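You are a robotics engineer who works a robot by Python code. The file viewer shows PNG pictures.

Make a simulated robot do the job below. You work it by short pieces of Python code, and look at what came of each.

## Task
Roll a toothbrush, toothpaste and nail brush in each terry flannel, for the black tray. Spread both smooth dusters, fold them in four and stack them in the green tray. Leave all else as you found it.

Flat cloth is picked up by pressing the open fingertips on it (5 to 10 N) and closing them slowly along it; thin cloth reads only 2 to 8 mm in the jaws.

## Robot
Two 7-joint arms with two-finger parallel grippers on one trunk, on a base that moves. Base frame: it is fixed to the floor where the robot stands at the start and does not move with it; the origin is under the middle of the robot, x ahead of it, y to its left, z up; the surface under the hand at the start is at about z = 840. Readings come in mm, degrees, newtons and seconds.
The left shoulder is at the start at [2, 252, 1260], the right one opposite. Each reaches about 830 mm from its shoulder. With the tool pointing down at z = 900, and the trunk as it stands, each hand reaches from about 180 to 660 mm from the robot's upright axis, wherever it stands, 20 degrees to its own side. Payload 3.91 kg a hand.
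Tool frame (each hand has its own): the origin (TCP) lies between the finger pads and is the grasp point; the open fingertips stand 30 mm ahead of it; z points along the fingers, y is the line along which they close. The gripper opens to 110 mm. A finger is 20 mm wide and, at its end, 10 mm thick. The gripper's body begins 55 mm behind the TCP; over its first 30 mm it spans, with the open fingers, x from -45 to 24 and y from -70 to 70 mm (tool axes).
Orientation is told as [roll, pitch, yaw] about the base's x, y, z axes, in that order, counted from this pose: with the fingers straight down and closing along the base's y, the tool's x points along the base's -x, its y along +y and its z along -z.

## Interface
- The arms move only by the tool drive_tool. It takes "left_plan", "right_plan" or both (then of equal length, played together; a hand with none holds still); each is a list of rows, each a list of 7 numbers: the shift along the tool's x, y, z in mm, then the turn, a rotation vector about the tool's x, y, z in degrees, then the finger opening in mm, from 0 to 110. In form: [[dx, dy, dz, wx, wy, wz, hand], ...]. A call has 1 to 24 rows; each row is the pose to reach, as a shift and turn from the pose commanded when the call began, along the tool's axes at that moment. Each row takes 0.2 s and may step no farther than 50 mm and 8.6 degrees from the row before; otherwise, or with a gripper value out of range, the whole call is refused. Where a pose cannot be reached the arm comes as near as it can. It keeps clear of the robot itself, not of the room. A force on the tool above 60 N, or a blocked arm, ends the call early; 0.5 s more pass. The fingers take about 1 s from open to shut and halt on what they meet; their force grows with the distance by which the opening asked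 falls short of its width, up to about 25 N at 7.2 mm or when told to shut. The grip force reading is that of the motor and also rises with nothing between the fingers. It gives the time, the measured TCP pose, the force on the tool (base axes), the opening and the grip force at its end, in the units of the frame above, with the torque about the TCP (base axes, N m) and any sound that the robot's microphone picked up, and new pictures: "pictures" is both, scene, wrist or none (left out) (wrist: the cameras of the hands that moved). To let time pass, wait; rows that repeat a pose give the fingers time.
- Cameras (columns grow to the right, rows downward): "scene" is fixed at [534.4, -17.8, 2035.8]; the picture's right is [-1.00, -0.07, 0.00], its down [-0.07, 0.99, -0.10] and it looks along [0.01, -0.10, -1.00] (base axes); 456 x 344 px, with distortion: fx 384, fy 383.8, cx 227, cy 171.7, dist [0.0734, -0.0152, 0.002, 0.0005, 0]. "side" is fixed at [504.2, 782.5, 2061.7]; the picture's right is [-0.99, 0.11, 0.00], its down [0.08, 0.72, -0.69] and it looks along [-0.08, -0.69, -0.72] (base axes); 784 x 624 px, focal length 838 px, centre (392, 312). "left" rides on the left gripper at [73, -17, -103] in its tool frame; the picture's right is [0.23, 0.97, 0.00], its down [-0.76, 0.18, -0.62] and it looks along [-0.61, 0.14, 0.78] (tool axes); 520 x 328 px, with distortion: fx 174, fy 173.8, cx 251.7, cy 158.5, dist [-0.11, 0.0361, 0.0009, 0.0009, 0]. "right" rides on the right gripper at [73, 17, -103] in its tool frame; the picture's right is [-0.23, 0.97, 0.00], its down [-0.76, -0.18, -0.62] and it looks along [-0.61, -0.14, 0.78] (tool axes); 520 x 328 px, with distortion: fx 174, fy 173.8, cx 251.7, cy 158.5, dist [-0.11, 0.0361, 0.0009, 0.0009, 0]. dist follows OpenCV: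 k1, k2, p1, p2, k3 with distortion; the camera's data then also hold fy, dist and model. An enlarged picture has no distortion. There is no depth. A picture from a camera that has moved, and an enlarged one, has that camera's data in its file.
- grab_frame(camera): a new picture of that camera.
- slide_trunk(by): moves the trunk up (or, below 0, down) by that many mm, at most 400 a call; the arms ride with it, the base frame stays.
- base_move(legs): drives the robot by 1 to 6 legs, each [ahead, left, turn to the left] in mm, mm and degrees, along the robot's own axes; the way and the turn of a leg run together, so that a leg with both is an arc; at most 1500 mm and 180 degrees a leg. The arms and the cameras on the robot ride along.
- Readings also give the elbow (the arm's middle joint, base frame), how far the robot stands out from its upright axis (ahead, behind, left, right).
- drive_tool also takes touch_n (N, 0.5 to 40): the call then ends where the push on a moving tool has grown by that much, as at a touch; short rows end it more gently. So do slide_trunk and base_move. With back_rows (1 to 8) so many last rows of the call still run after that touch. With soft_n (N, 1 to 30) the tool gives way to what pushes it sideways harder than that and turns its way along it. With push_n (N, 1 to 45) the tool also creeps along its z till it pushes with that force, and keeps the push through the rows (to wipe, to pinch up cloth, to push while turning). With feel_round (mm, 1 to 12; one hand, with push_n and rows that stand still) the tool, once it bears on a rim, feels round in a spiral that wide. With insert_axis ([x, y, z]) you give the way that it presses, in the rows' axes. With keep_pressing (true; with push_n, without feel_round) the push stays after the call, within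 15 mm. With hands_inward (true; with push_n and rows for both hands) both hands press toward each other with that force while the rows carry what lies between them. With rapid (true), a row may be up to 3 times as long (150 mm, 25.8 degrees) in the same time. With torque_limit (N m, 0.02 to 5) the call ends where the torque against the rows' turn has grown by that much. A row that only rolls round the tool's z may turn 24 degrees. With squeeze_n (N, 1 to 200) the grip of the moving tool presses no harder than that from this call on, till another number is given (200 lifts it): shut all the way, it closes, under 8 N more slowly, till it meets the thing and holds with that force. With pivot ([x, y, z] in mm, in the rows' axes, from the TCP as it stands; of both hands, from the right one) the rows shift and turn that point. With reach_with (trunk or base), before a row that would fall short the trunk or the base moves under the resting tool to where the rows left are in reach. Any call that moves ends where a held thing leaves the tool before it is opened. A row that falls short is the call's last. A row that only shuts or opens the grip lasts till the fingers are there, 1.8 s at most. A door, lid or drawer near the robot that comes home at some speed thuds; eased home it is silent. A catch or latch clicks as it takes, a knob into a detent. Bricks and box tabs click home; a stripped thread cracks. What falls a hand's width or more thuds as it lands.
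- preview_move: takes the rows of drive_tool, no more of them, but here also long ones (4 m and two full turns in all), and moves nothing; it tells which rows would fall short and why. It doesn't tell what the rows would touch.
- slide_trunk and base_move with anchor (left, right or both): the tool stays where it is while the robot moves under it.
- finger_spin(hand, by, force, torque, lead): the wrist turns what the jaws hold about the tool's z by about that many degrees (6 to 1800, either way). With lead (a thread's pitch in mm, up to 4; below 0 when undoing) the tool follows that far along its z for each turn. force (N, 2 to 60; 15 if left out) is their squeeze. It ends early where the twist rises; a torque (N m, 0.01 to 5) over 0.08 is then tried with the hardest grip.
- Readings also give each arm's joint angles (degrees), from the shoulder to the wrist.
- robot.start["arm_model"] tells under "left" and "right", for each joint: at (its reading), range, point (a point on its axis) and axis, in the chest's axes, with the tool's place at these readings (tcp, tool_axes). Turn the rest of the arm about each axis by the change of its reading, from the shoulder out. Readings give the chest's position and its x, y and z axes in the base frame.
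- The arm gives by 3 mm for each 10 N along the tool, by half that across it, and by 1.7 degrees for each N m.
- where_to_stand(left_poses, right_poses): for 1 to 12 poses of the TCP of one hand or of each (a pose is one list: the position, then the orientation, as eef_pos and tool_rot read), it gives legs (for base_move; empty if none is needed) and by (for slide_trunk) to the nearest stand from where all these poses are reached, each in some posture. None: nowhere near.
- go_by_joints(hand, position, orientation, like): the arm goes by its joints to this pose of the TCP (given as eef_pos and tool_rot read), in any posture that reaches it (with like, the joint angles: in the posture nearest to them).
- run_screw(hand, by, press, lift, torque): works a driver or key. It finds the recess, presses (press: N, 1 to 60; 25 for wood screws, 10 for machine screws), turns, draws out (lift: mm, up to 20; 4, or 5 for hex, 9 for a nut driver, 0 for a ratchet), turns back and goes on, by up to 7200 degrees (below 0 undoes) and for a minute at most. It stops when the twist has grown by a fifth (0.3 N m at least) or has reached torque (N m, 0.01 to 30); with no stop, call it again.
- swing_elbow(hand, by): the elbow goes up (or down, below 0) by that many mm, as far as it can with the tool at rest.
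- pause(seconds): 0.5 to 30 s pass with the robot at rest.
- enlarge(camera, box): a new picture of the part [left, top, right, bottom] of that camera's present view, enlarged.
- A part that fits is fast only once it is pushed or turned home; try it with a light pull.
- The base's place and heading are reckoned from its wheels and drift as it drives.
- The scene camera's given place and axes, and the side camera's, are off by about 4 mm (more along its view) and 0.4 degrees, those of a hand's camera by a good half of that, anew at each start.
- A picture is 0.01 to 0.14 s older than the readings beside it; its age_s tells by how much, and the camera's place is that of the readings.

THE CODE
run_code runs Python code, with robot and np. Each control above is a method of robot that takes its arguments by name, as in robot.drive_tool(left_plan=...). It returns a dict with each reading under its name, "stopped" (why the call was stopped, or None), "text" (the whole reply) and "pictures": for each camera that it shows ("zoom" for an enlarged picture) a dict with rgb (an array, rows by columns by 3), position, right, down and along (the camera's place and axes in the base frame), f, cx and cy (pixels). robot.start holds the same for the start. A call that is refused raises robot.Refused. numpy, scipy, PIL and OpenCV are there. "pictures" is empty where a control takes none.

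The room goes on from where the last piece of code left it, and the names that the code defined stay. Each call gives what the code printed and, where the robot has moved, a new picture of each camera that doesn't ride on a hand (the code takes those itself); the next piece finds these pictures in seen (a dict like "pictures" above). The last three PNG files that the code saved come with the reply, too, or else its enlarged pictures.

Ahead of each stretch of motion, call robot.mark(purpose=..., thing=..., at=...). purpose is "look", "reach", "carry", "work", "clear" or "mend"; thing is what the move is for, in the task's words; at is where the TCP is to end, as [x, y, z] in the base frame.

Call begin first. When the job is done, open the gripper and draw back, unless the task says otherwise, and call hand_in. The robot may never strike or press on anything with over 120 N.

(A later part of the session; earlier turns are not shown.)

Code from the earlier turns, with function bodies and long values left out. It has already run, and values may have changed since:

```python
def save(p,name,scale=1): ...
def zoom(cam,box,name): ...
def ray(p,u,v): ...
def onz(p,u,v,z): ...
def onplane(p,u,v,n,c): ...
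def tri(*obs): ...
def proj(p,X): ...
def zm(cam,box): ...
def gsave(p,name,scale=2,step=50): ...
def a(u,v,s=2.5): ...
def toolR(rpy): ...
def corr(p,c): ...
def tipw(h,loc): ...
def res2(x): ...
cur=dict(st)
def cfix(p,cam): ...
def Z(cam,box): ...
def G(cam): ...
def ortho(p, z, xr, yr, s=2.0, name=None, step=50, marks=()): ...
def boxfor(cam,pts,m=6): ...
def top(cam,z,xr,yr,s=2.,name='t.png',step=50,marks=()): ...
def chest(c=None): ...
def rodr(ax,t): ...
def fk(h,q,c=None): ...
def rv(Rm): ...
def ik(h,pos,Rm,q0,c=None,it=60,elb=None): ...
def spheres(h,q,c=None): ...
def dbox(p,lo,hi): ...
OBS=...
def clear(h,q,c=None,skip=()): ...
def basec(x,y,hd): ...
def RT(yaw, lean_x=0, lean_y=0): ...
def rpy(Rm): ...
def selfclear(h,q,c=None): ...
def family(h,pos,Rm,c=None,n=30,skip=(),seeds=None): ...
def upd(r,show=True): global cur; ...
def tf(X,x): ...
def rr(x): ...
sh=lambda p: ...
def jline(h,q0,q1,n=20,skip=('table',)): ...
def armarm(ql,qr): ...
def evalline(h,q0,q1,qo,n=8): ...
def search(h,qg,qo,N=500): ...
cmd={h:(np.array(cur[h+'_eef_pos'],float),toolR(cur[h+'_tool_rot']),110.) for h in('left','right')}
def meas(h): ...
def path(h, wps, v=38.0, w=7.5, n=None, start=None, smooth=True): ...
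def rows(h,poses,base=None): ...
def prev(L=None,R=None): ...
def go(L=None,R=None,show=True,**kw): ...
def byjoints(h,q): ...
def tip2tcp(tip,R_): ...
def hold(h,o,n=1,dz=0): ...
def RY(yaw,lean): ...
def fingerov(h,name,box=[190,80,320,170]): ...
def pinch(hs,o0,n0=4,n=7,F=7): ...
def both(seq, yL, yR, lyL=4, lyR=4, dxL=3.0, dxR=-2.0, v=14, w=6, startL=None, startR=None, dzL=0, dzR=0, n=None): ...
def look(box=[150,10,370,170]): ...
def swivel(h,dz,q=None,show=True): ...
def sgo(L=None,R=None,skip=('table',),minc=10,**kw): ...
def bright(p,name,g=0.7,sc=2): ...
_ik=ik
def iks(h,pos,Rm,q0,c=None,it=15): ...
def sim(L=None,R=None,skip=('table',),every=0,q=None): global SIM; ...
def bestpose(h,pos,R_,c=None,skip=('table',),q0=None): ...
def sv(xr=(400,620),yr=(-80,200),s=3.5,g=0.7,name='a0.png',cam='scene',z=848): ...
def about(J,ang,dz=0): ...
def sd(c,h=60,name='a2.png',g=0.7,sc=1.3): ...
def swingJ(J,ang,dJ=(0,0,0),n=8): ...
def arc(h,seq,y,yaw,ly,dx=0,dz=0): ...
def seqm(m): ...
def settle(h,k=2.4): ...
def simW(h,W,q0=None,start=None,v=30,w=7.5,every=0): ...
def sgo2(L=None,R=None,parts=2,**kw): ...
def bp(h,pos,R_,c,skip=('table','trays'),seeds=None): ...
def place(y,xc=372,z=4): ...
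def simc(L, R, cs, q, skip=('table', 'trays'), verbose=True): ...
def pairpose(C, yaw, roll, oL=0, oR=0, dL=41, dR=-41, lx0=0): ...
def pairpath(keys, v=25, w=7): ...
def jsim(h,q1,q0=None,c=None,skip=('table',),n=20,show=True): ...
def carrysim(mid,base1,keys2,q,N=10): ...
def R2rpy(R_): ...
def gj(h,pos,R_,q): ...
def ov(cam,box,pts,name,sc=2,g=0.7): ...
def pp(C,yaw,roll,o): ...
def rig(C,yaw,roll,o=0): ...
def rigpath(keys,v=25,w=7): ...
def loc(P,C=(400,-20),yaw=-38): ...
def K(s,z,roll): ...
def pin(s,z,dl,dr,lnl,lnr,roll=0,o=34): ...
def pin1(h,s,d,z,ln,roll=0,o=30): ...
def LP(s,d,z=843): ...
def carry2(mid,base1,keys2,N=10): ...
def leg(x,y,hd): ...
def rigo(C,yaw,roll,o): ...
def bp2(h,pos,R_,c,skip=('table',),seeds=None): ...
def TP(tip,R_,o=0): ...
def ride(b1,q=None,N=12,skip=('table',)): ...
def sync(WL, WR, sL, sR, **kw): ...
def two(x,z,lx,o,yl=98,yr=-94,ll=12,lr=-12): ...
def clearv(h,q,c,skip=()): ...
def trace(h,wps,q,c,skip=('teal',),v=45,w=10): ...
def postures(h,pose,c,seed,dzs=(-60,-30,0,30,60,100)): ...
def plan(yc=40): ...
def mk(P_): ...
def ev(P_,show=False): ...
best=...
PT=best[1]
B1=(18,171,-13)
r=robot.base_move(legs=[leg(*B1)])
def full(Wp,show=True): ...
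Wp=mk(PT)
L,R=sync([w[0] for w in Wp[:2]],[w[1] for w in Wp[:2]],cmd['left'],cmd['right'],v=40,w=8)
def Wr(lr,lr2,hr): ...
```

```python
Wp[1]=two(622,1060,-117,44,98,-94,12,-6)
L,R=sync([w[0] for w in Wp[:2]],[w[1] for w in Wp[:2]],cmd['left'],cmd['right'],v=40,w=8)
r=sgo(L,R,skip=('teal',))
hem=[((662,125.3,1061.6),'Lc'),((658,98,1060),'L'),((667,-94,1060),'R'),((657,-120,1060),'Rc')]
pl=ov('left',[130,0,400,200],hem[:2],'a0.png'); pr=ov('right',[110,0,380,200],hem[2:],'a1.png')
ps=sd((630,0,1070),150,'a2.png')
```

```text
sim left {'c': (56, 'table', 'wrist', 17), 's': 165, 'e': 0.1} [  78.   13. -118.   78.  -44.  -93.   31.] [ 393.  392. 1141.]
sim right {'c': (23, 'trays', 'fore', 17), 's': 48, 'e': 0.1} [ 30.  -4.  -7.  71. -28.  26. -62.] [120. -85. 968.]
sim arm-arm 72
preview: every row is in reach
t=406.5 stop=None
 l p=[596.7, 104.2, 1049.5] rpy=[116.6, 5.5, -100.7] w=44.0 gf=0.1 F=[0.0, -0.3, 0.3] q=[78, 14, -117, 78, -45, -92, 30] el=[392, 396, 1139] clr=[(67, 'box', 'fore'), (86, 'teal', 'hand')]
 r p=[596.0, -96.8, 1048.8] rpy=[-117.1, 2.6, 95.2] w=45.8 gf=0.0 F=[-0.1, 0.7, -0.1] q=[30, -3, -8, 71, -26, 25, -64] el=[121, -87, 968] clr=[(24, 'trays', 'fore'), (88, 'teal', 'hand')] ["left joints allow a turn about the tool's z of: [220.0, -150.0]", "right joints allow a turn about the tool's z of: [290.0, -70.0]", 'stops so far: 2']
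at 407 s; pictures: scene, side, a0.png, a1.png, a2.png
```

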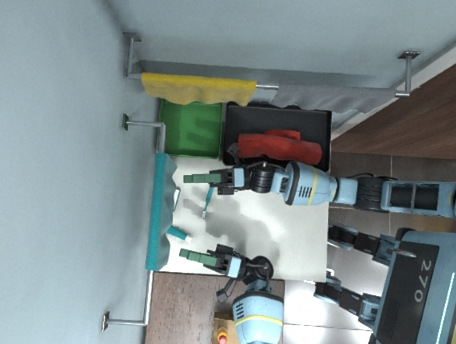

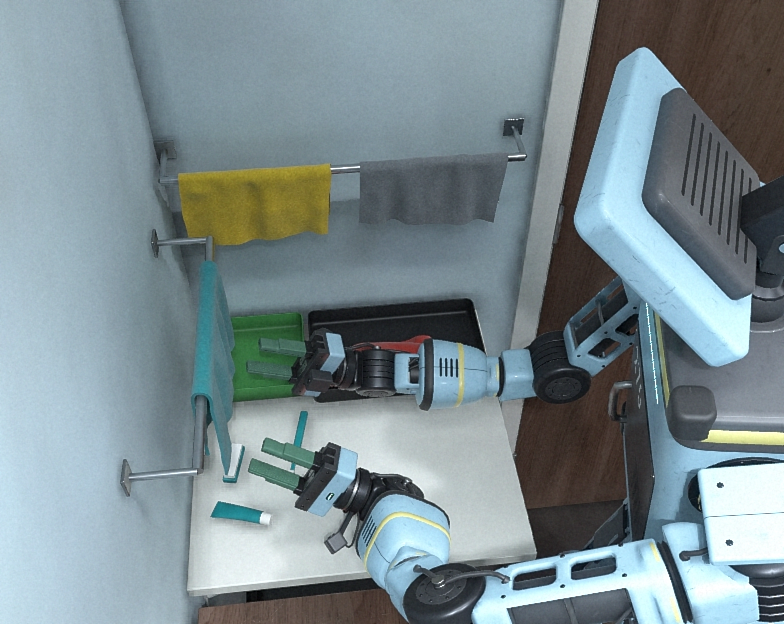

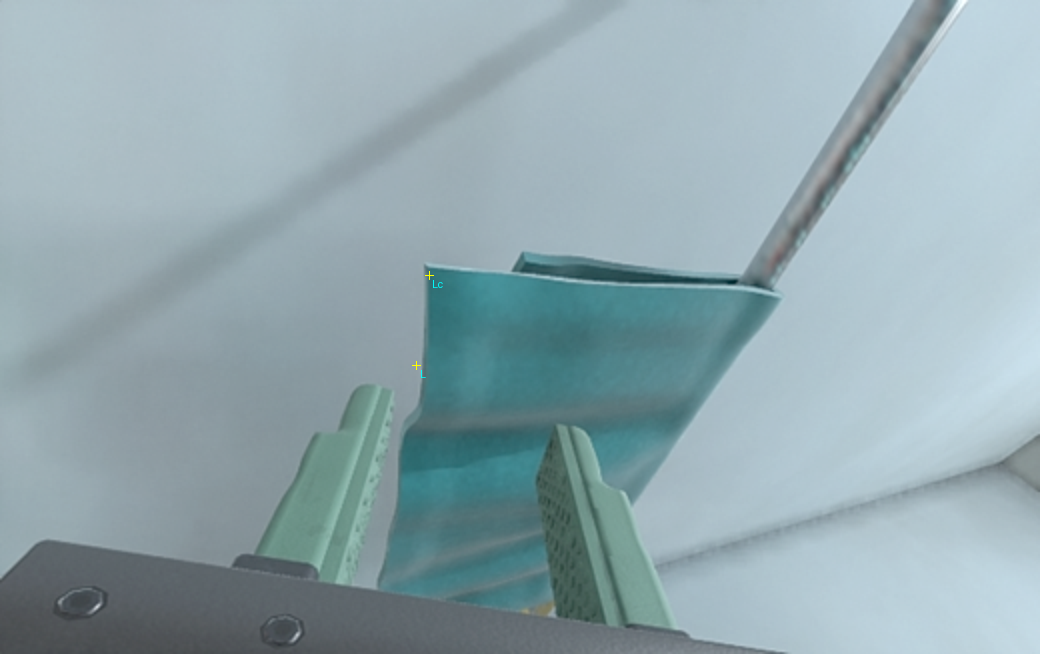

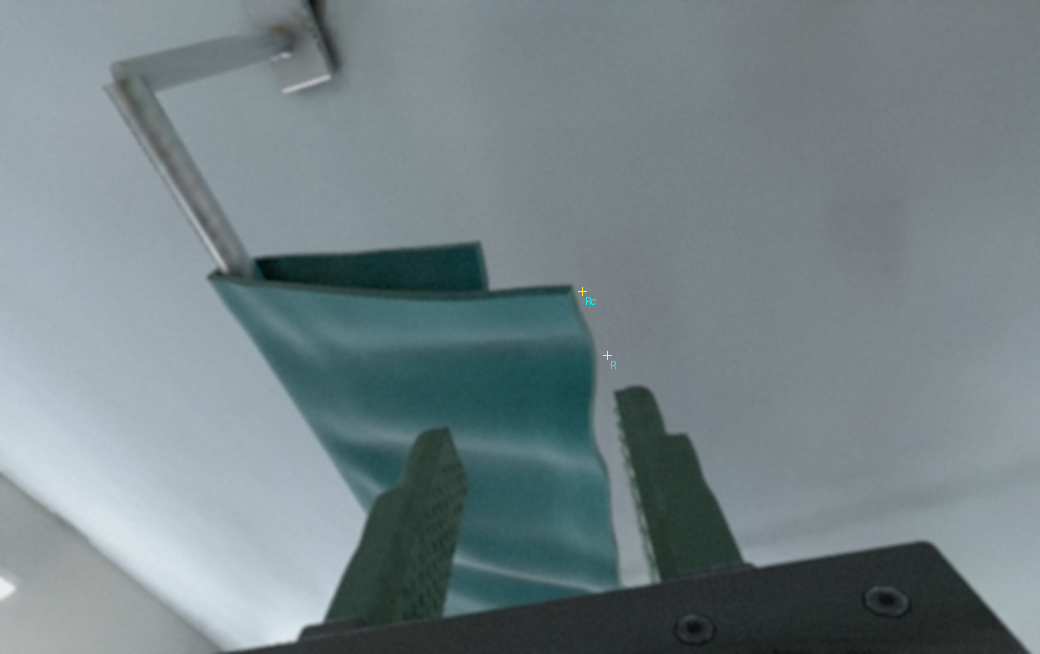

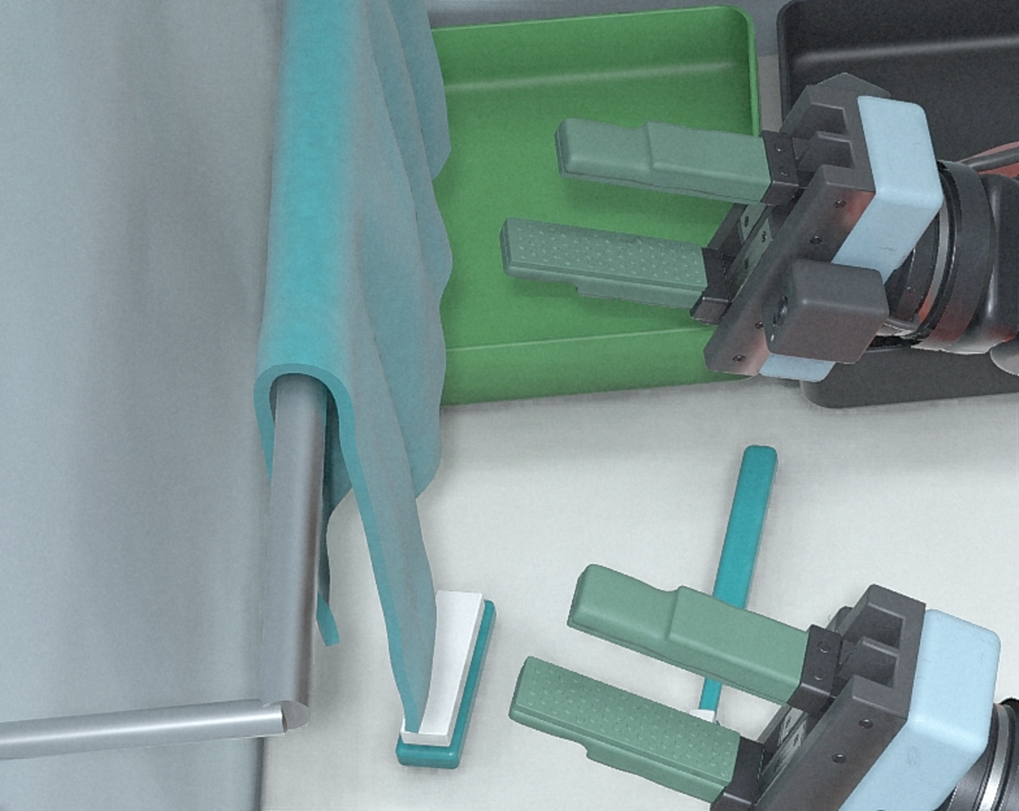

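```python
seq=[(642,1066,44),(662,1073,44),(669,1084,44),(670,1092,44),(670,1092,33),(670,1091,22),(670,1090,10),(670,1089,0),(670,1089,0)]
L=[TP([x,98,z],RT(-90,-117,12),o) for x,z,o in seq]; R=[TP([x+(4 if i else 0),-94,z+1],RT(90,-117,-6),o) for i,(x,z,o) in enumerate(seq)]
robot.mark(purpose='reach',thing='teal flannel',at=[float(v) for v in L[-1][0]])
r=sgo(L,R,skip=('teal',),squeeze_n=20)
pl=ov('left',[150,20,380,180],[],'a0.png'); pr=ov('right',[130,20,360,180],[],'a1.png')
ps=sd((650,0,1090),130,'a2.png')
```

```text
sim left {'c': (62, 'table', 'wrist', 0), 's': 164, 'e': 0.2} [  81.   14. -115.   72.  -43.  -85.   33.] [ 398.  392. 1156.]
sim right {'c': (31, 'trays', 'fore', 0), 's': 57, 'e': 0.2} [ 41.  -5.  -7.  59. -26.  26. -65.] [ 172.  -89. 1003.]
sim arm-arm 125
preview: every row is in reach
t=410.5 stop=None
 l p=[643.7, 104.2, 1078.5] rpy=[116.9, 5.6, -100.6] w=4.5 gf=24.7 F=[0.3, 0.0, 0.2] q=[81, 14, -115, 73, -43, -85, 33] el=[398, 392, 1157] clr=[(31, 'teal', 'hand'), (89, 'box', 'fore')]
 r p=[647.9, -97.3, 1079.6] rpy=[-116.7, 2.6, 95.3] w=7.0 gf=19.3 F=[-0.1, 0.6, 0.1] q=[41, -5, -7, 60, -26, 25, -64] el=[172, -89, 1003] clr=[(28, 'teal', 'hand'), (53, 'trays', 'fore')] ["left joints allow a turn about the tool's z of: [220.0, -150.0]", "right joints allow a turn about the tool's z of: [290.0, -100.0]", 'stops so far: 2']
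at 410 s; pictures: scene, side, a0.png, a1.png, a2.png
```

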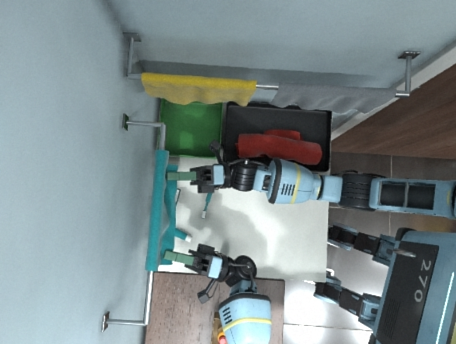

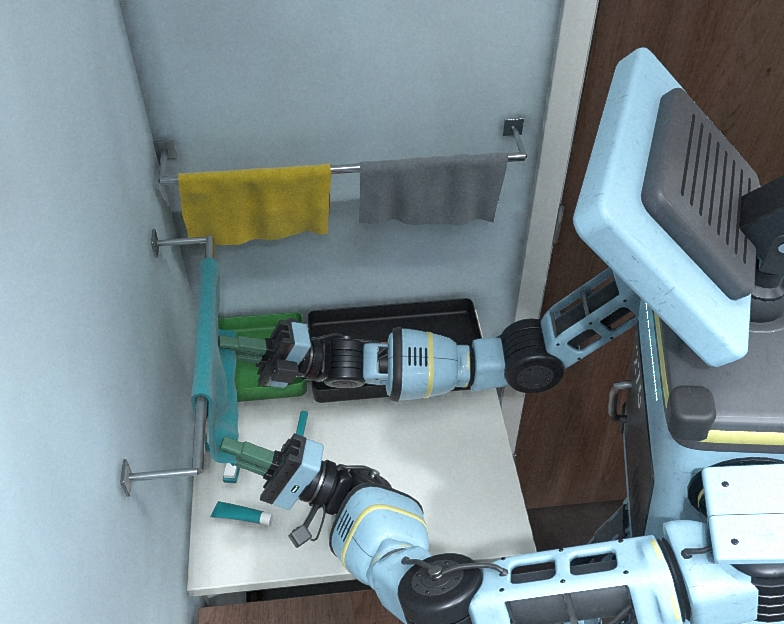

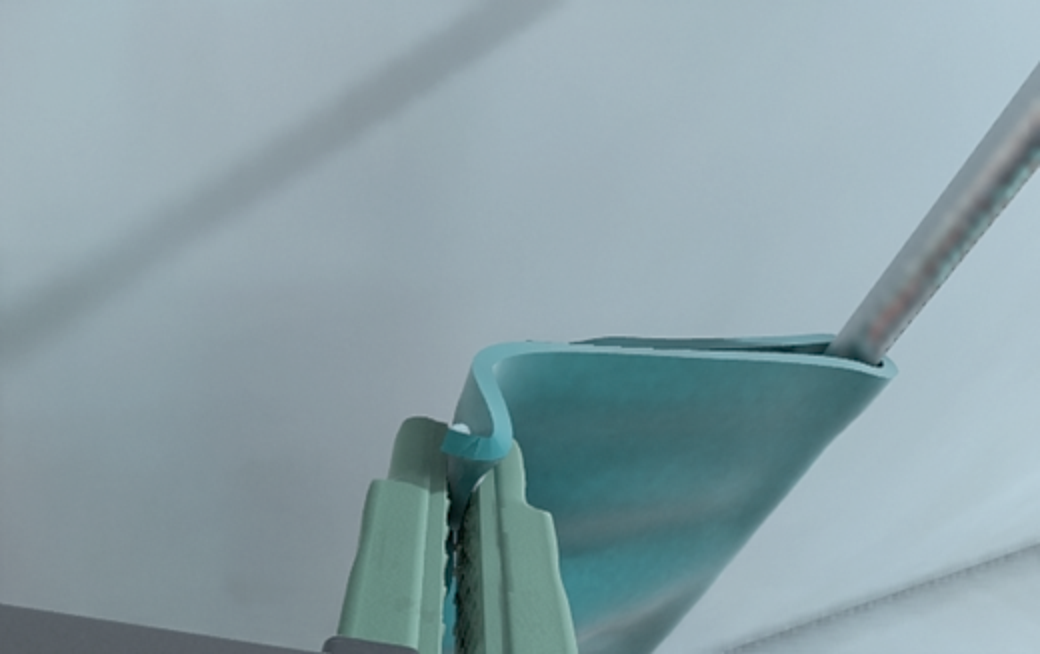

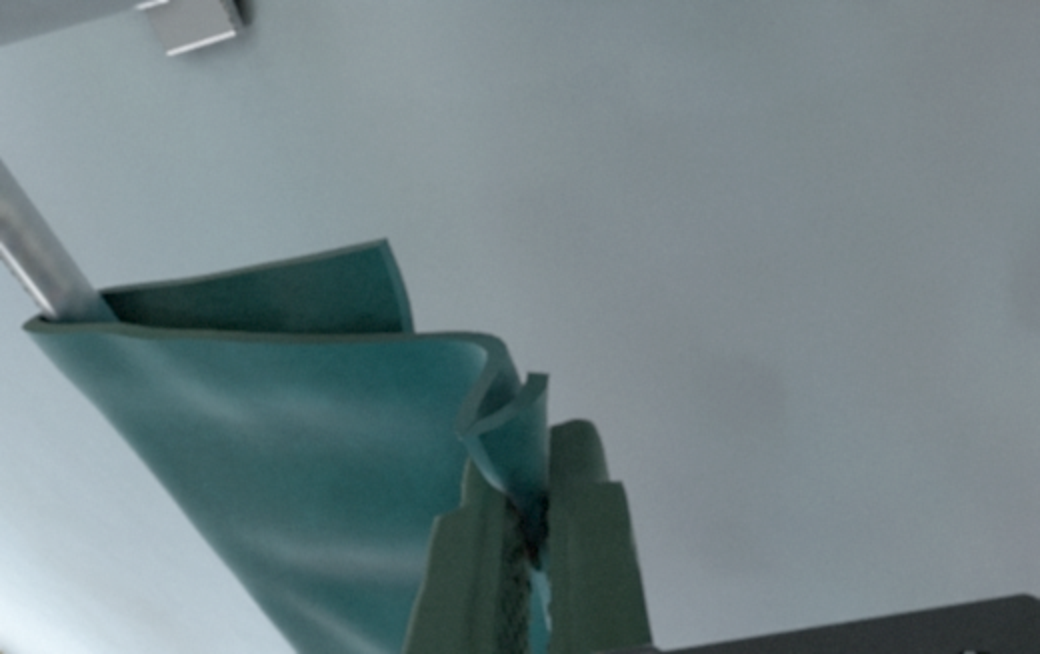

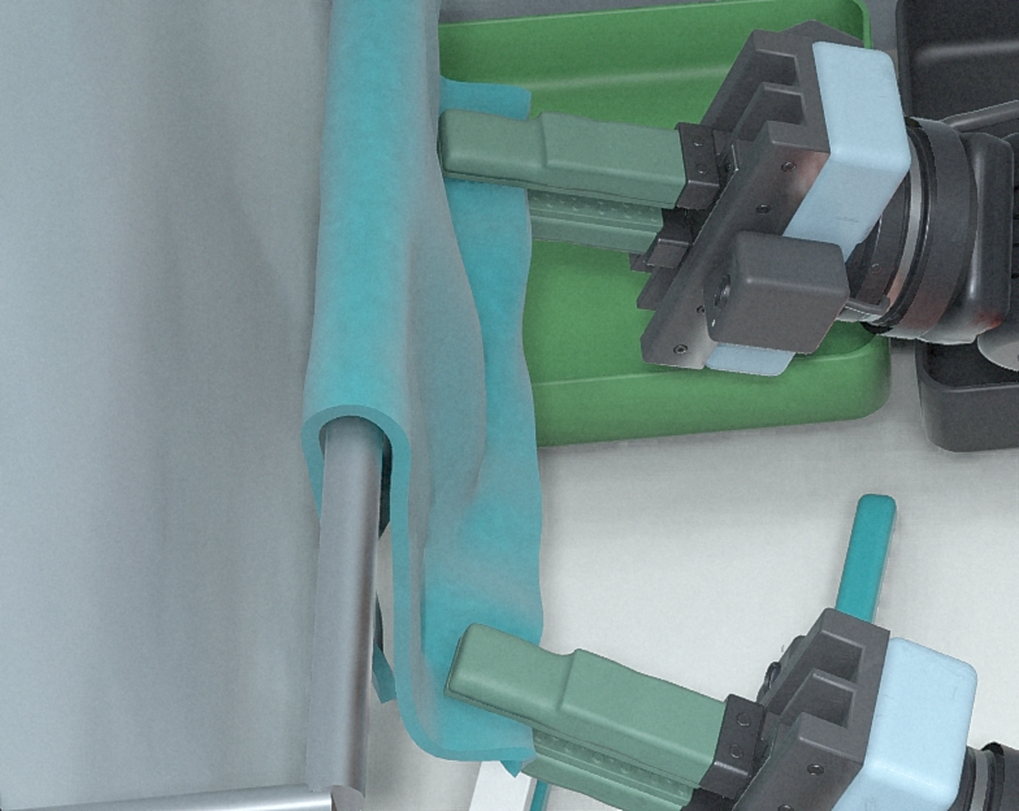

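```python
def Wpull(lr2,hr,yc=42,sp=198):
    def T2(x,z,lx,y,ll,lr): return two(x,z,lx,0,y+sp/2,y-sp/2,ll,lr)
    return [T2(590,1145,-108,12,12,lr2),T2(515,1280,-95,38,12,hr),T2(497,1385,-90,42,12,hr),T2(553,1165,-71,yc,8,-7),T2(420,1010,-46,yc,8,-7),T2(272,852,-6,yc,16,-15)]
for lr2,hr in((-4,-6),(-1,-4),(2,-3),(4,0),(6,0)):
    W=Wpull(lr2,hr); res=[]
    for v,w in((35,7),(15,3)):
        T=trace('right',[cmd['right']]+[x[1] for x in W],cur['right_joint angles'],None,v=v,w=w); res.append((min(o[0] for o in T),min(o[1] for o in T),min(o[3] for o in T),T[2][5],T[-1][5]))
    print(lr2,hr,res)
for o in trace('left',[cmd['left']]+[x[0] for x in W],cur['left_joint angles'],None): print(o)
```

```text
-4 -6 [((-38, 'grey', 'up'), 67, 12, [214, -249, 1135], [-1, -285, 1006]), ((-28, 'grey', 'up'), 67, 12, [216, -241, 1129], [-5, -276, 999])]
-1 -4 [((-6, 'grey', 'up'), 62, 12, [224, -220, 1119], [-12, -257, 984]), ((3, 'grey', 'up'), 62, 12, [226, -212, 1115], [-15, -247, 977])]
2 -3 [((19, 'grey', 'up'), 54, 12, [230, -198, 1109], [-19, -231, 967]), ((27, 'grey', 'up'), 54, 12, [231, -190, 1105], [-22, -221, 962])]
4 0 [((57, 'grey', 'up'), 40, 12, [237, -160, 1097], [-21, -221, 962]), ((55, 'trays', 'fore'), 40, 12, [238, -154, 1094], [-23, -215, 959])]
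6 0 [((61, 'trays', 'fore'), 26, 12, [238, -150, 1093], [-22, -217, 960]), ((56, 'trays', 'fore'), 25, 12, [239, -143, 1091], [-23, -214, 959])]
((107, 'box', 'fore'), 178, np.float64(0.0), 21, [87, 23, -111, 104, -33, -94, 17], [408, 441, 1196])
((168, 'brail', 'hand'), 81, np.float64(0.0), 12, [85, 27, -79, 131, -12, -103, -14], [407, 466, 1203])
((149, 'box', 'up'), 36, np.float64(0.0), 12, [63, -9, -32, 129, -26, -102, -72], [341, 284, 1098])
((102, 'box', 'up'), 51, np.float64(0.0), 14, [39, -2, -33, 122, -26, -91, -59], [266, 342, 992])
((116, 'box', 'up'), -8, np.float64(0.0), 13, [15, -7, -39, 131, -30, -102, -57], [137, 344, 939])
((80, 'table', 'hand'), -56, np.float64(0.9), 10, [-8, -12, -28, 127, -9, -105, -58], [7, 348, 942])
at 410 s; pictures: none, as the robot has not moved
```

```python
def Wpull(lr2,hr,l1,l2,l3,yc=42,sp=198,hx=497):
    def T2(x,z,lx,y,ll,lr): return two(x,z,lx,0,y+sp/2,y-sp/2,ll,lr)
    return [T2(590,1145,-108,12,l1,lr2),T2(hx+18,1280,-95,34,l2,hr),T2(hx,1385,-90,38,l2,hr),T2(553,1165,-71,yc,l3,-7),T2(420,1010,-46,yc,l3,-7),T2(272,852,-6,yc,16,-15)]
for l1,l2,l3 in((16,20,16),(20,26,20),(22,32,24)):
    W=Wpull(4,0,l1,l2,l3); print(l1,l2,l3)
    for o in trace('left',[cmd['left']]+[x[0] for x in W],cur['left_joint angles'],None,v=25,w=5): print('  ',*o)
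```

```text
16 20 16
   (99, 'box', 'fore') 175 0.0 25 [89, 25, -112, 106, -34, -90, 18] [409, 453, 1204]
   (162, 'brail', 'hand') 82 0.0 11 [104, 33, -96, 133, -2, -94, 4] [404, 500, 1292]
   (219, 'brail', 'hand') 38 0.0 10 [115, 33, -82, 132, 23, -94, -3] [390, 503, 1357]
   (163, 'brail', 'hand') 46 0.0 12 [96, 34, -94, 125, 15, -87, 8] [404, 505, 1252]
   (171, 'box', 'hand') 91 0.0 9 [80, 30, -97, 135, 21, -96, 21] [397, 482, 1170]
   (80, 'table', 'hand') 82 0.0 9 [62, 29, -98, 127, 39, -78, 25] [355, 491, 1083]
20 26 20
   (99, 'box', 'fore') 176 0.0 29 [90, 27, -114, 107, -35, -86, 20] [409, 465, 1212]
   (160, 'brail', 'hand') 85 0.0 9 [108, 38, -100, 135, -2, -85, 7] [394, 525, 1308]
   (215, 'brail', 'hand') 41 0.0 9 [121, 38, -88, 133, 25, -83, 0] [374, 533, 1374]
   (162, 'brail', 'hand') 49 0.0 11 [101, 37, -100, 126, 15, -81, 12] [400, 519, 1274]
   (162, 'box', 'hand') 91 0.0 8 [86, 32, -103, 136, 21, -89, 25] [401, 493, 1196]
   (80, 'table', 'hand') 82 0.0 8 [68, 28, -104, 127, 40, -74, 30] [371, 482, 1107]
22 32 24
   (99, 'box', 'fore') 177 0.0 30 [91, 28, -115, 108, -36, -84, 21] [408, 471, 1216]
   (158, 'brail', 'hand') 91 0.0 9 [111, 42, -104, 135, -3, -75, 10] [383, 548, 1319]
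   (211, 'brail', 'hand') 49 0.0 8 [126, 43, -94, 134, 25, -72, 3] [356, 559, 1388]
   (160, 'brail', 'hand') 55 0.0 10 [105, 39, -105, 127, 14, -74, 15] [394, 531, 1293]
   (153, 'box', 'hand') 92 0.0 7 [90, 34, -108, 137, 18, -82, 29] [401, 504, 1217]
   (80, 'table', 'hand') 82 0.0 7 [73, 27, -109, 127, 41, -70, 34] [384, 472, 1128]
at 410 s; pictures: none, as the robot has not moved
```

```python
W=Wpull(4,0,18,23,17,hx=500)
L,R=sync([w[0] for w in W[:3]],[w[1] for w in W[:3]],cmd['left'],cmd['right'],v=30,w=6); print(len(L))
robot.mark(purpose='carry',thing='teal flannel',at=[275,144,880])
r=sgo(L,R,skip=('teal',))
ps=sd((540,30,1250),230,'a2.png')
```

```text
14
sim left {'c': (102, 'box', 'fore', 0), 's': 42, 'e': 0} [118.  36. -85. 132.  24. -88.  -1.] [ 382.  519. 1366.]
sim right {'c': (53, 'grey', 'up', 13), 's': 40, 'e': 0.1} [ 63.   6. -21. 126.   6. -87. -70.] [ 236. -164. 1097.]
sim arm-arm 115
preview: every row is in reach
t=413.8 stop=None
 l p=[471.5, 148.3, 1387.1] rpy=[90.0, 0.0, -113.0] w=4.5 gf=24.3 F=[0.2, -1.1, -0.1] q=[117, 36, -84, 132, 24, -88, -2] el=[382, 518, 1364] clr=[(245, 'teal', 'hand'), (259, 'brail', 'hand')]
 r p=[470.4, -60.7, 1386.6] rpy=[-89.8, 0.1, 90.1] w=7.0 gf=19.9 F=[-0.7, 0.9, -0.4] q=[62, 5, -20, 126, 6, -88, -71] el=[237, -159, 1097] clr=[(58, 'grey', 'up'), (93, 'rrail', 'fore')] ["left joints allow a turn about the tool's z of: [220.0, -250.0]", "right joints allow a turn about the tool's z of: [50.0, -220.0]", 'stops so far: 2']
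at 414 s; pictures: scene, side, a2.png
```

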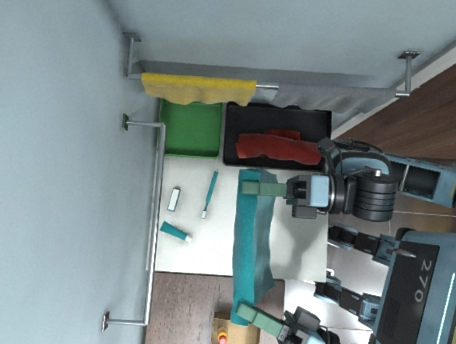

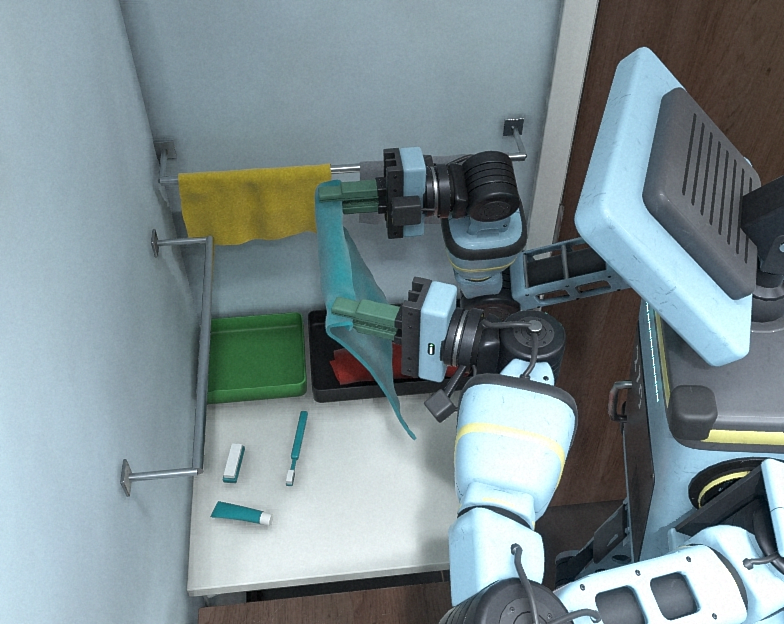

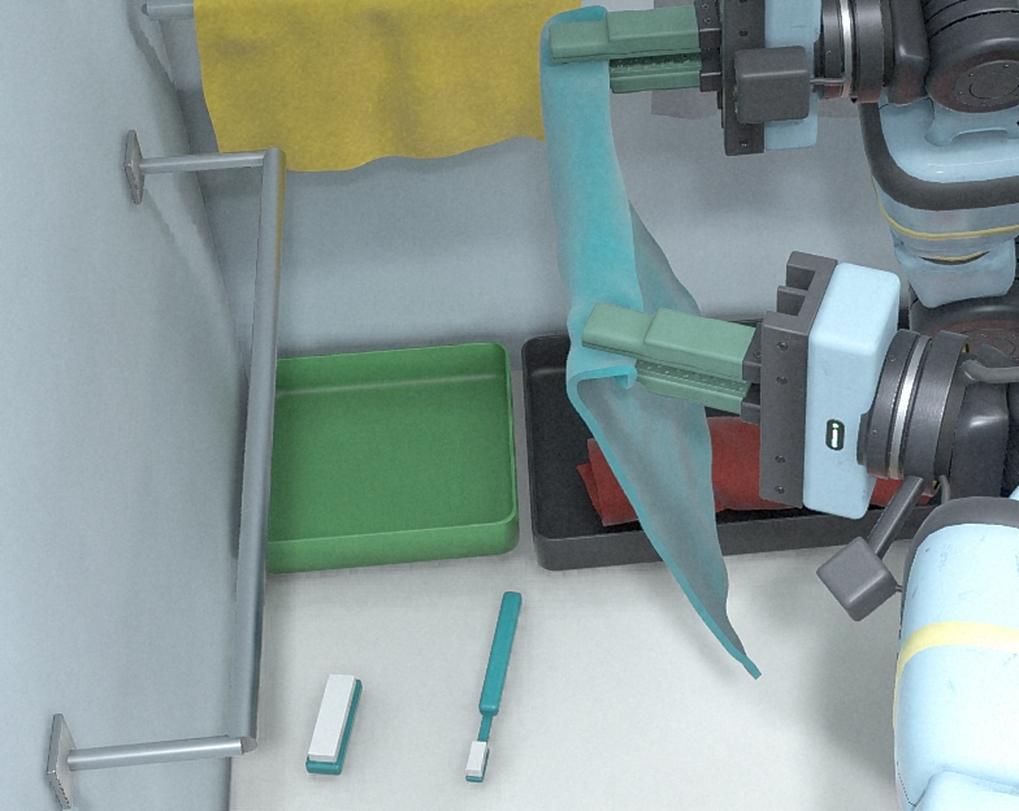

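```python
ps=ov('side',[270,160,500,470],[],'a0.png',sc=1.3)
p1=ov('scene',[200,150,330,344],[],'a1.png',sc=2.2)
pl=ov('left',[0,0,400,260],[],'a2.png')
```

```text
at 419 s; pictures: a0.png, a1.png, a2.png
```

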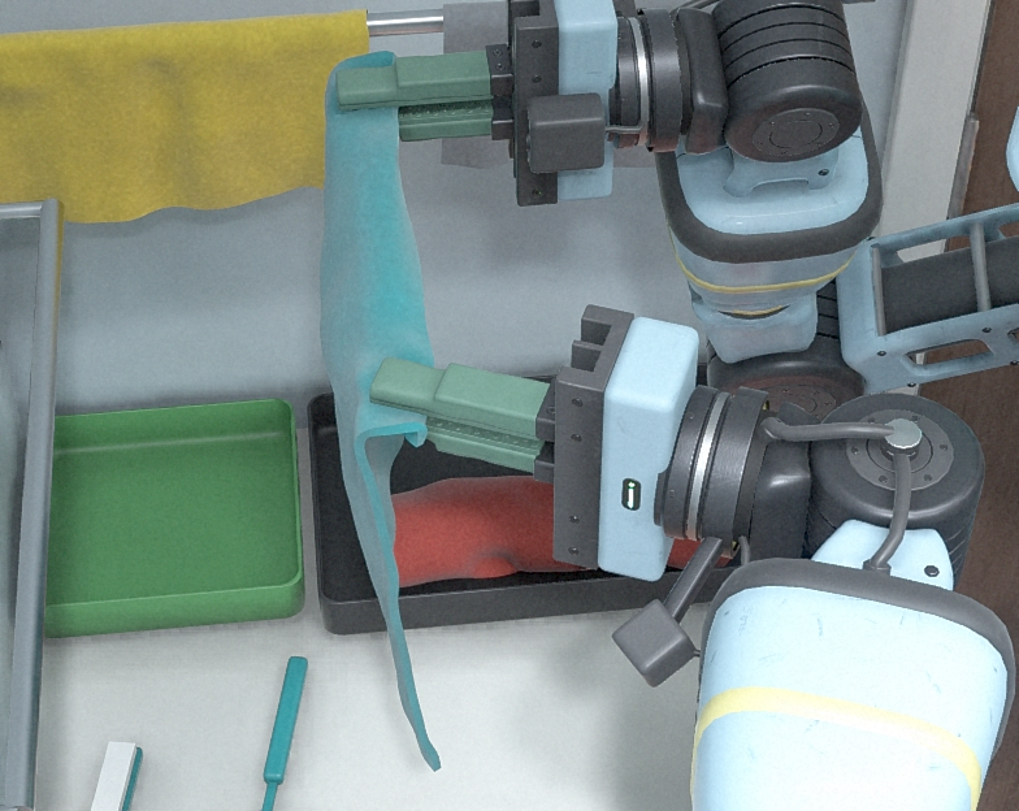

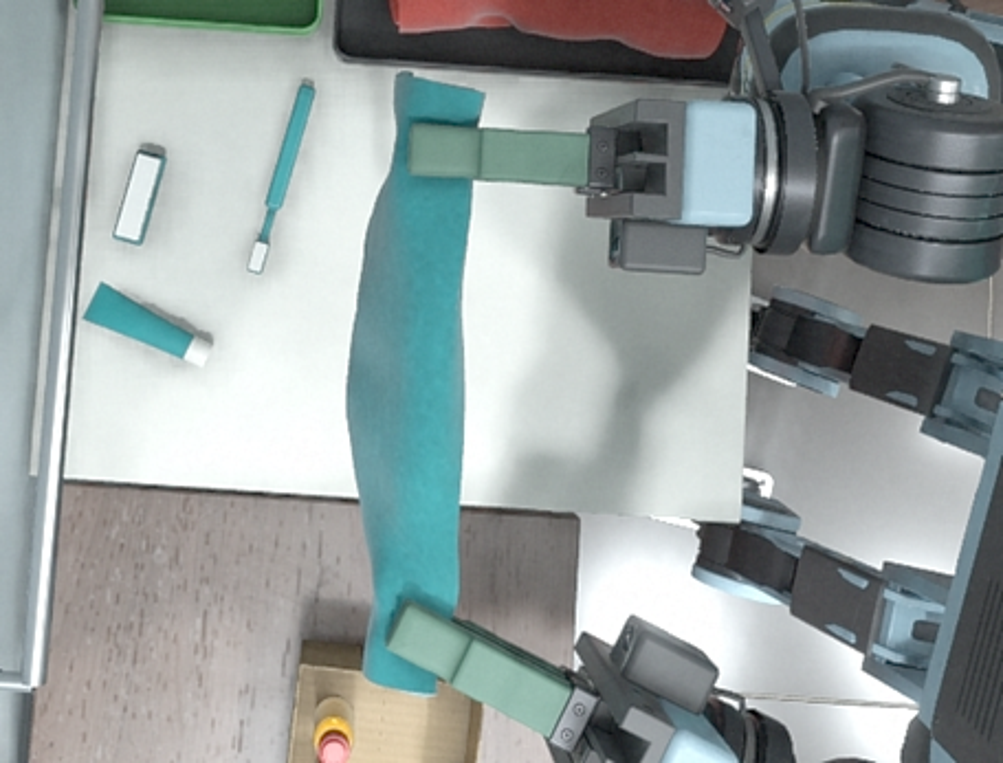

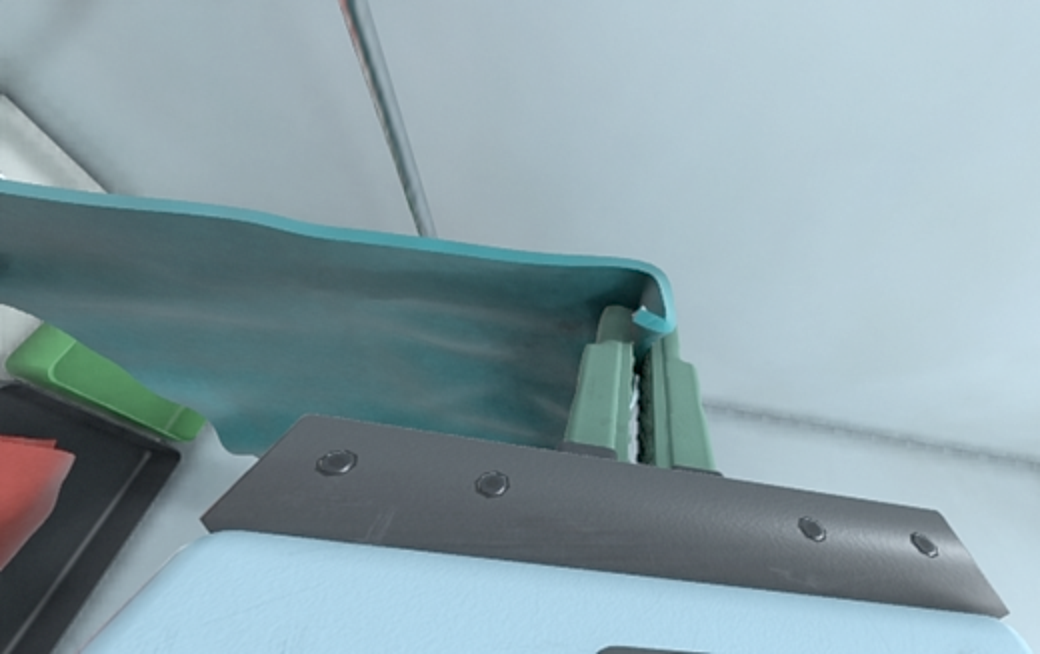

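```python
def ony(p,u,v,y):
    o,d=ray(p,u,v); return o+d*(y-o[1])/d[1]
for y in(150,160): print('bottom L',ony(ps,*a(437,768,1.3),y).round())
for nm,uv in(('R edge far',(402,73)),('R corner',(483,93)),('L edge far',(368,680)),('L corner',(436,694))): print(nm,onz(p1,*a(*uv,2.2),1385).round())
for nm,uv,z in(('nail a',(152,152),860),('nail b',(128,240),860),('crimp1',(103,284),845),('crimp2',(84,317),845),('cap end',(207,353),850),('tb head',(256,272),850),('tb end',(309,82),846)): print(nm,onz(p1,*a(*uv,2.2),z).round())
```

```text
bottom L [ 481.  150. 1122.]
bottom L [ 481.  160. 1137.]
R edge far [ 508.  -91. 1385.]
R corner [ 473.  -85. 1385.]
L edge far [ 506.  161. 1385.]
L corner [ 477.  164. 1385.]
nail a [677. -75. 860.]
nail b [690.  -7. 860.]
crimp1 [709.  28. 845.]
crimp2 [721.  54. 845.]
cap end [624.  75. 850.]
tb head [592.  11. 850.]
tb end [ 562. -139.  846.]
at 419 s; pictures: none, as the robot has not moved
```

```python
def T2(x,z,lx,ll,lr,o=0,y=40,sp=200): return two(x,z,lx,o,y+sp/2,y-sp/2,ll,lr)
for le in(-10,-18):
    W=[T2(556,1140,-68,18,-6),T2(544,1103,-60,17,-7),T2(420,975,-36,16,-10),T2(322,876,-22,16,-14),T2(284,850,le,18,-16),T2(262,856,le+8,18,-16,30),T2(262,900,le+10,18,-16,40)]
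    for i,h in enumerate(('left','right')):
        for o in trace(h,[cmd[h]]+[x[i] for x in W],cur[h+'_joint angles'],None,v=25,w=5,skip=('teal','table')): print('  ',h,*o)
```

```text
left (156, 'brail', 'hand') 51 0.0 12 [95, 36, -97, 124, 15, -82, 10] [401, 512, 1251]
   left (158, 'brail', 'hand') 149 0.0 20 [93, 35, -96, 123, 21, -82, 11] [401, 509, 1240]
   left (149, 'box', 'hand') 120 0.0 14 [81, 31, -98, 130, 30, -86, 22] [395, 491, 1176]
   left (133, 'box', 'hand') 77 0.0 14 [69, 28, -104, 129, 27, -83, 29] [372, 478, 1110]
   left (125, 'box', 'fore') 79 0.0 15 [65, 30, -103, 127, 34, -74, 28] [362, 492, 1097]
   left (127, 'box', 'fore') 85 0.0 16 [65, 30, -101, 128, 43, -72, 27] [363, 495, 1100]
   left (142, 'box', 'fore') 89 0.0 12 [70, 31, -97, 132, 51, -74, 27] [374, 495, 1122]
   right (65, 'grey', 'up') 107 0.0 18 [41, 10, -23, 115, 13, -74, -74] [151, -166, 1004]
   right (67, 'grey', 'fore') 116 0.0 30 [40, 11, -23, 114, 17, -79, -74] [145, -169, 1001]
   right (66, 'grey', 'fore') 115 0.0 20 [25, 16, -22, 124, 25, -95, -71] [62, -183, 964]
   right (74, 'grey', 'fore') 106 0.0 17 [9, 22, -20, 127, 31, -94, -72] [-29, -191, 949]
   right (57, 'trays', 'hand') 108 0.0 14 [8, 22, -19, 124, 36, -101, -71] [-33, -192, 950]
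   right (46, 'rwall', 'up') 126 0.0 14 [16, 33, -30, 123, 49, -101, -57] [-11, -252, 982]
   right (4, 'rwall', 'up') 147 0.0 15 [27, 40, -37, 127, 60, -100, -46] [23, -294, 1020]
   left (156, 'brail', 'hand') 51 0.0 12 [95, 36, -97, 124, 15, -82, 10] [401, 512, 1251]
   left (158, 'brail', 'hand') 149 0.0 20 [93, 35, -96, 123, 21, -82, 11] [401, 509, 1240]
   left (149, 'box', 'hand') 120 0.0 14 [81, 31, -98, 130, 30, -86, 22] [395, 491, 1176]
   left (133, 'box', 'hand') 77 0.0 14 [69, 28, -104, 129, 27, -83, 29] [372, 478, 1110]
   left (129, 'box', 'fore') 56 0.0 15 [64, 27, -106, 129, 23, -80, 31] [359, 480, 1088]
   left (132, 'box', 'fore') 58 0.0 14 [64, 28, -103, 130, 32, -78, 31] [360, 484, 1091]
   left (146, 'box', 'up') 61 0.0 9 [68, 29, -99, 135, 41, -81, 31] [372, 483, 1112]
   right (65, 'grey', 'up') 107 0.0 18 [41, 10, -23, 115, 13, -74, -74] [151, -166, 1004]
   right (67, 'grey', 'fore') 116 0.0 30 [40, 11, -23, 114, 17, -79, -74] [145, -169, 1001]
   right (66, 'grey', 'fore') 115 0.0 20 [25, 16, -22, 124, 25, -95, -71] [62, -183, 964]
   right (74, 'grey', 'fore') 106 0.0 17 [9, 22, -20, 127, 31, -94, -72] [-29, -191, 949]
   right (51, 'trays', 'hand') 100 0.0 17 [3, 24, -18, 127, 33, -92, -73] [-64, -194, 951]
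   right (57, 'trays', 'hand') 102 0.0 13 [5, 23, -18, 128, 37, -102, -70] [-52, -196, 951]
   right (33, 'rwall', 'up') 119 0.0 12 [16, 35, -27, 132, 50, -101, -54] [-13, -265, 990]
at 419 s; pictures: none, as the robot has not moved
```

```python
W=[T2(556,1140,-68,18,-6),T2(544,1103,-60,17,-7),T2(420,975,-38,16,-10),T2(322,876,-26,16,-14),T2(286,852,-22,18,-16)]
L,R=sync([w[0] for w in W],[w[1] for w in W],cmd['left'],cmd['right'],v=34,w=6); print(len(L))
r=sgo(L,R,skip=('teal','table'))
del OBS['teal']
sv((200,620),(-160,190),2.2,name='a0.png')
pl=ov('left',[140,0,420,180],[],'a1.png'); pr=ov('right',[90,0,370,180],[],'a2.png')
```

```text
21
sim left {'c': (131, 'box', 'up', 20), 's': 45, 'e': 0} [  64.   26. -108.  130.   19.  -84.   33.] [ 359.  474. 1085.]
sim right {'c': (49, 'trays', 'hand', 20), 's': 96, 'e': 0} [  0.  25. -18. 129.  32. -87. -74.] [ -77. -198.  954.]
sim arm-arm 149
preview: every row is in reach
t=424.0 stop=None
 l p=[275.1, 147.8, 880.0] rpy=[22.8, -16.6, -96.9] w=4.5 gf=24.4 F=[0.1, -4.5, 0.5] q=[64, 26, -108, 130, 19, -84, 33] el=[360, 472, 1085] clr=[(131, 'box', 'up'), (145, 'counter', 'hand')]
 r p=[275.3, -67.7, 879.9] rpy=[-22.5, -15.1, 96.2] w=4.8 gf=20.0 F=[-0.1, 4.2, -0.3] q=[1, 24, -17, 129, 32, -88, -74] el=[-76, -195, 952] clr=[(50, 'trays', 'hand'), (103, 'rwall', 'up')] ["left joints allow a turn about the tool's z of: [260.0, -170.0]", "right joints allow a turn about the tool's z of: [80.0, -190.0]", 'stops so far: 2']
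at 424 s; pictures: scene, side, a0.png, a1.png, a2.png
```

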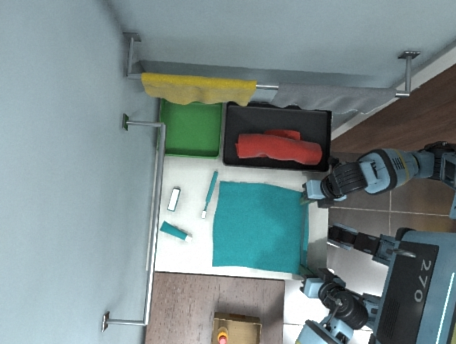

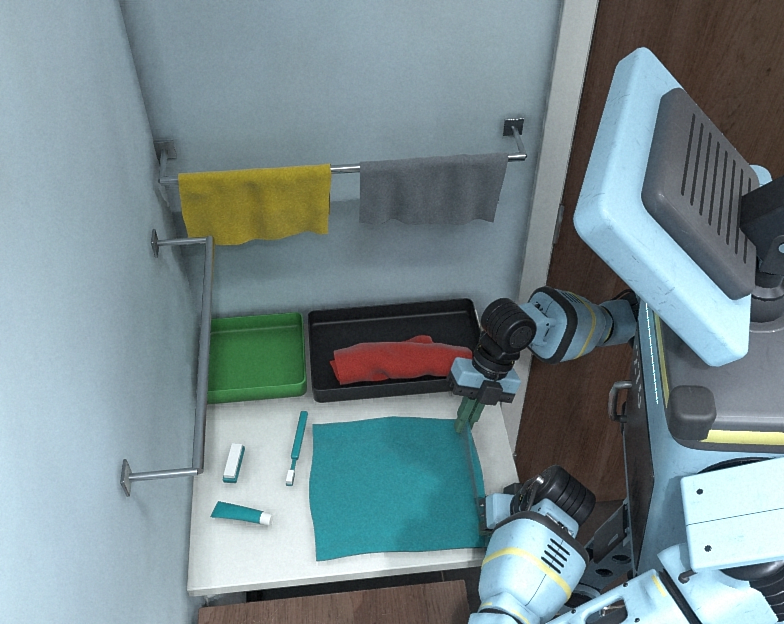

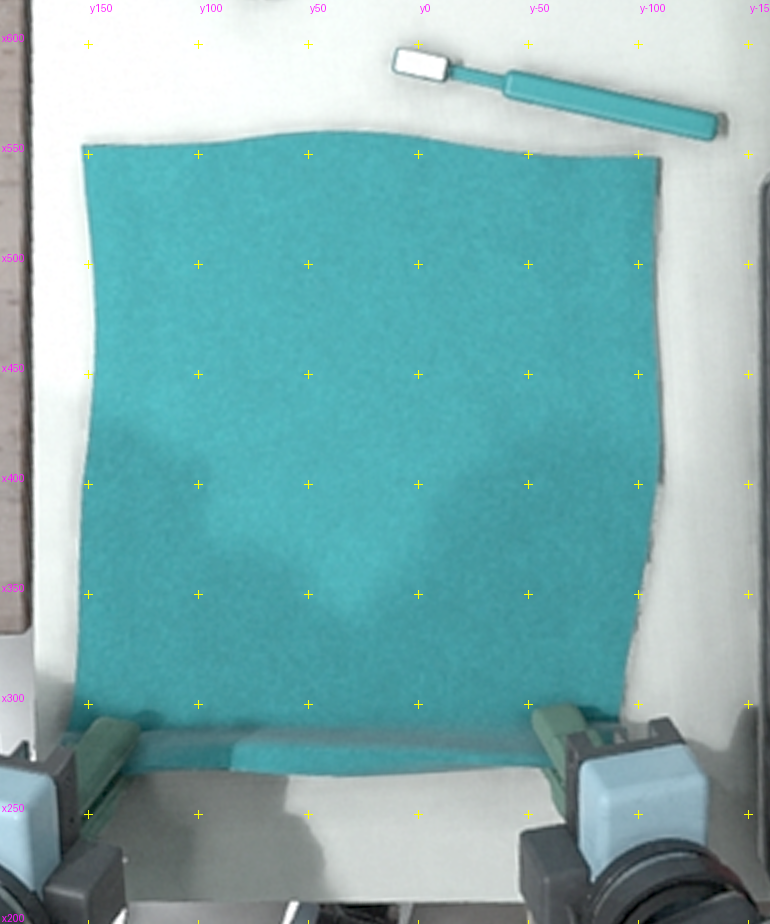

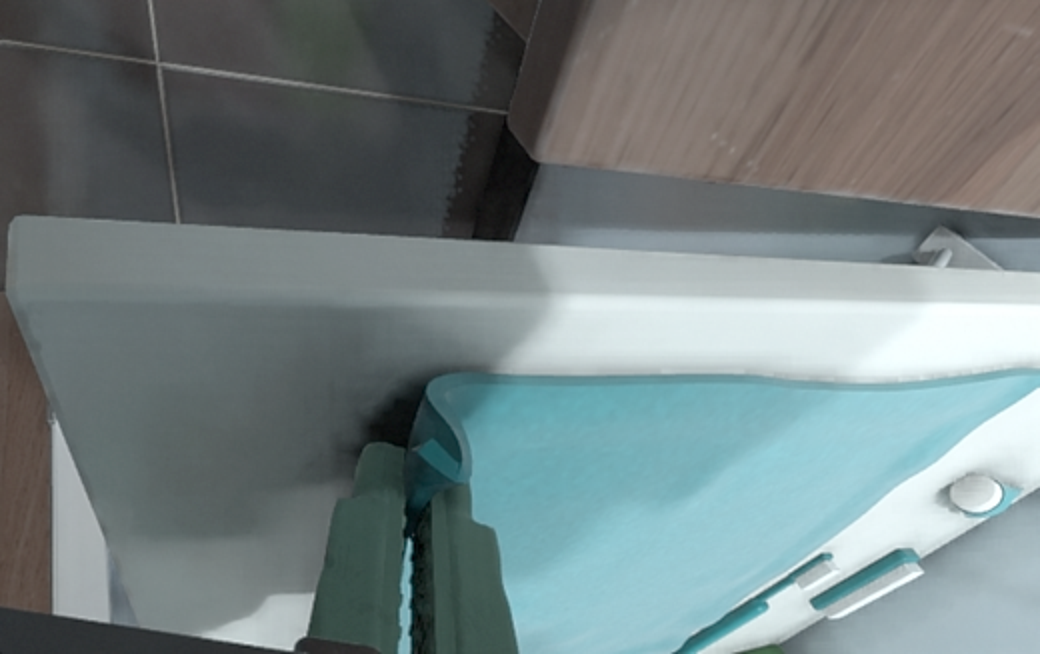

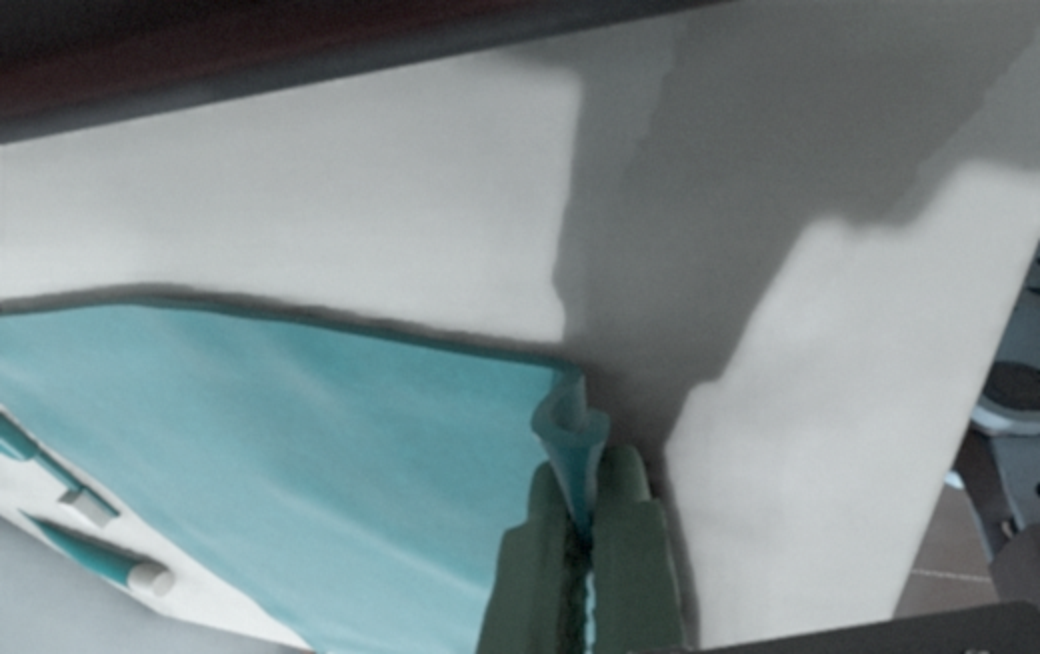

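```python
W=[T2(284,852,-22,18,-16,0,sp=197),T2(279,853,-21,18,-16,20,sp=197),T2(270,858,-18,18,-16,30,sp=197),T2(266,876,-16,18,-17,34,sp=197),T2(280,905,-17,18,-17,34,sp=197)]
L=[w[0] for w in W]; R=[w[1] for w in W]
eL=TP([450,175,935],RT(-140,-18,16),44); eR=TP([440,-50,935],RT(40,-28,-8),70)
L2,R2=sync([eL],[eR],L[-1],R[-1]); L+=L2; R+=R2
robot.mark(purpose='clear',thing='teal flannel',at=[float(v) for v in eL[0]])
r=sgo(L,R,skip=('table',))
sv((200,620),(-160,190),2.2,name='a0.png')
```

```text
sim left {'c': (108, 'box', 'hand', 11), 's': 41, 'e': 0} [  92.   38. -108.  120.   54.  -61.  -36.] [ 395.  529. 1230.]
sim right {'c': (49, 'trays', 'hand', 0), 's': 58, 'e': 0} [  25.    2.  -16.  114.   14. -101.  -33.] [  85. -107.  953.]
sim arm-arm 150
preview: every row is in reach
t=427.2 stop=None
 l p=[441.7, 183.4, 964.7] rpy=[23.6, 3.9, -141.8] w=44.5 gf=0.1 F=[-0.1, -0.2, 0.4] q=[92, 39, -108, 120, 54, -62, -37] el=[394, 531, 1229] clr=[(110, 'box', 'hand'), (198, 'counter', 'hand')]
 r p=[427.1, -54.5, 963.2] rpy=[-13.2, -26.1, 45.2] w=70.0 gf=0.0 F=[-0.4, 0.0, -0.2] q=[26, 5, -19, 114, 17, -100, -29] el=[87, -125, 956] clr=[(94, 'trays', 'up'), (107, 'grey', 'fore')] ["left joints allow a turn about the tool's z of: [160.0, -280.0]", "right joints allow a turn about the tool's z of: [40.0, -230.0]", 'stops so far: 2']
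at 427 s; pictures: scene, side, a0.png
```

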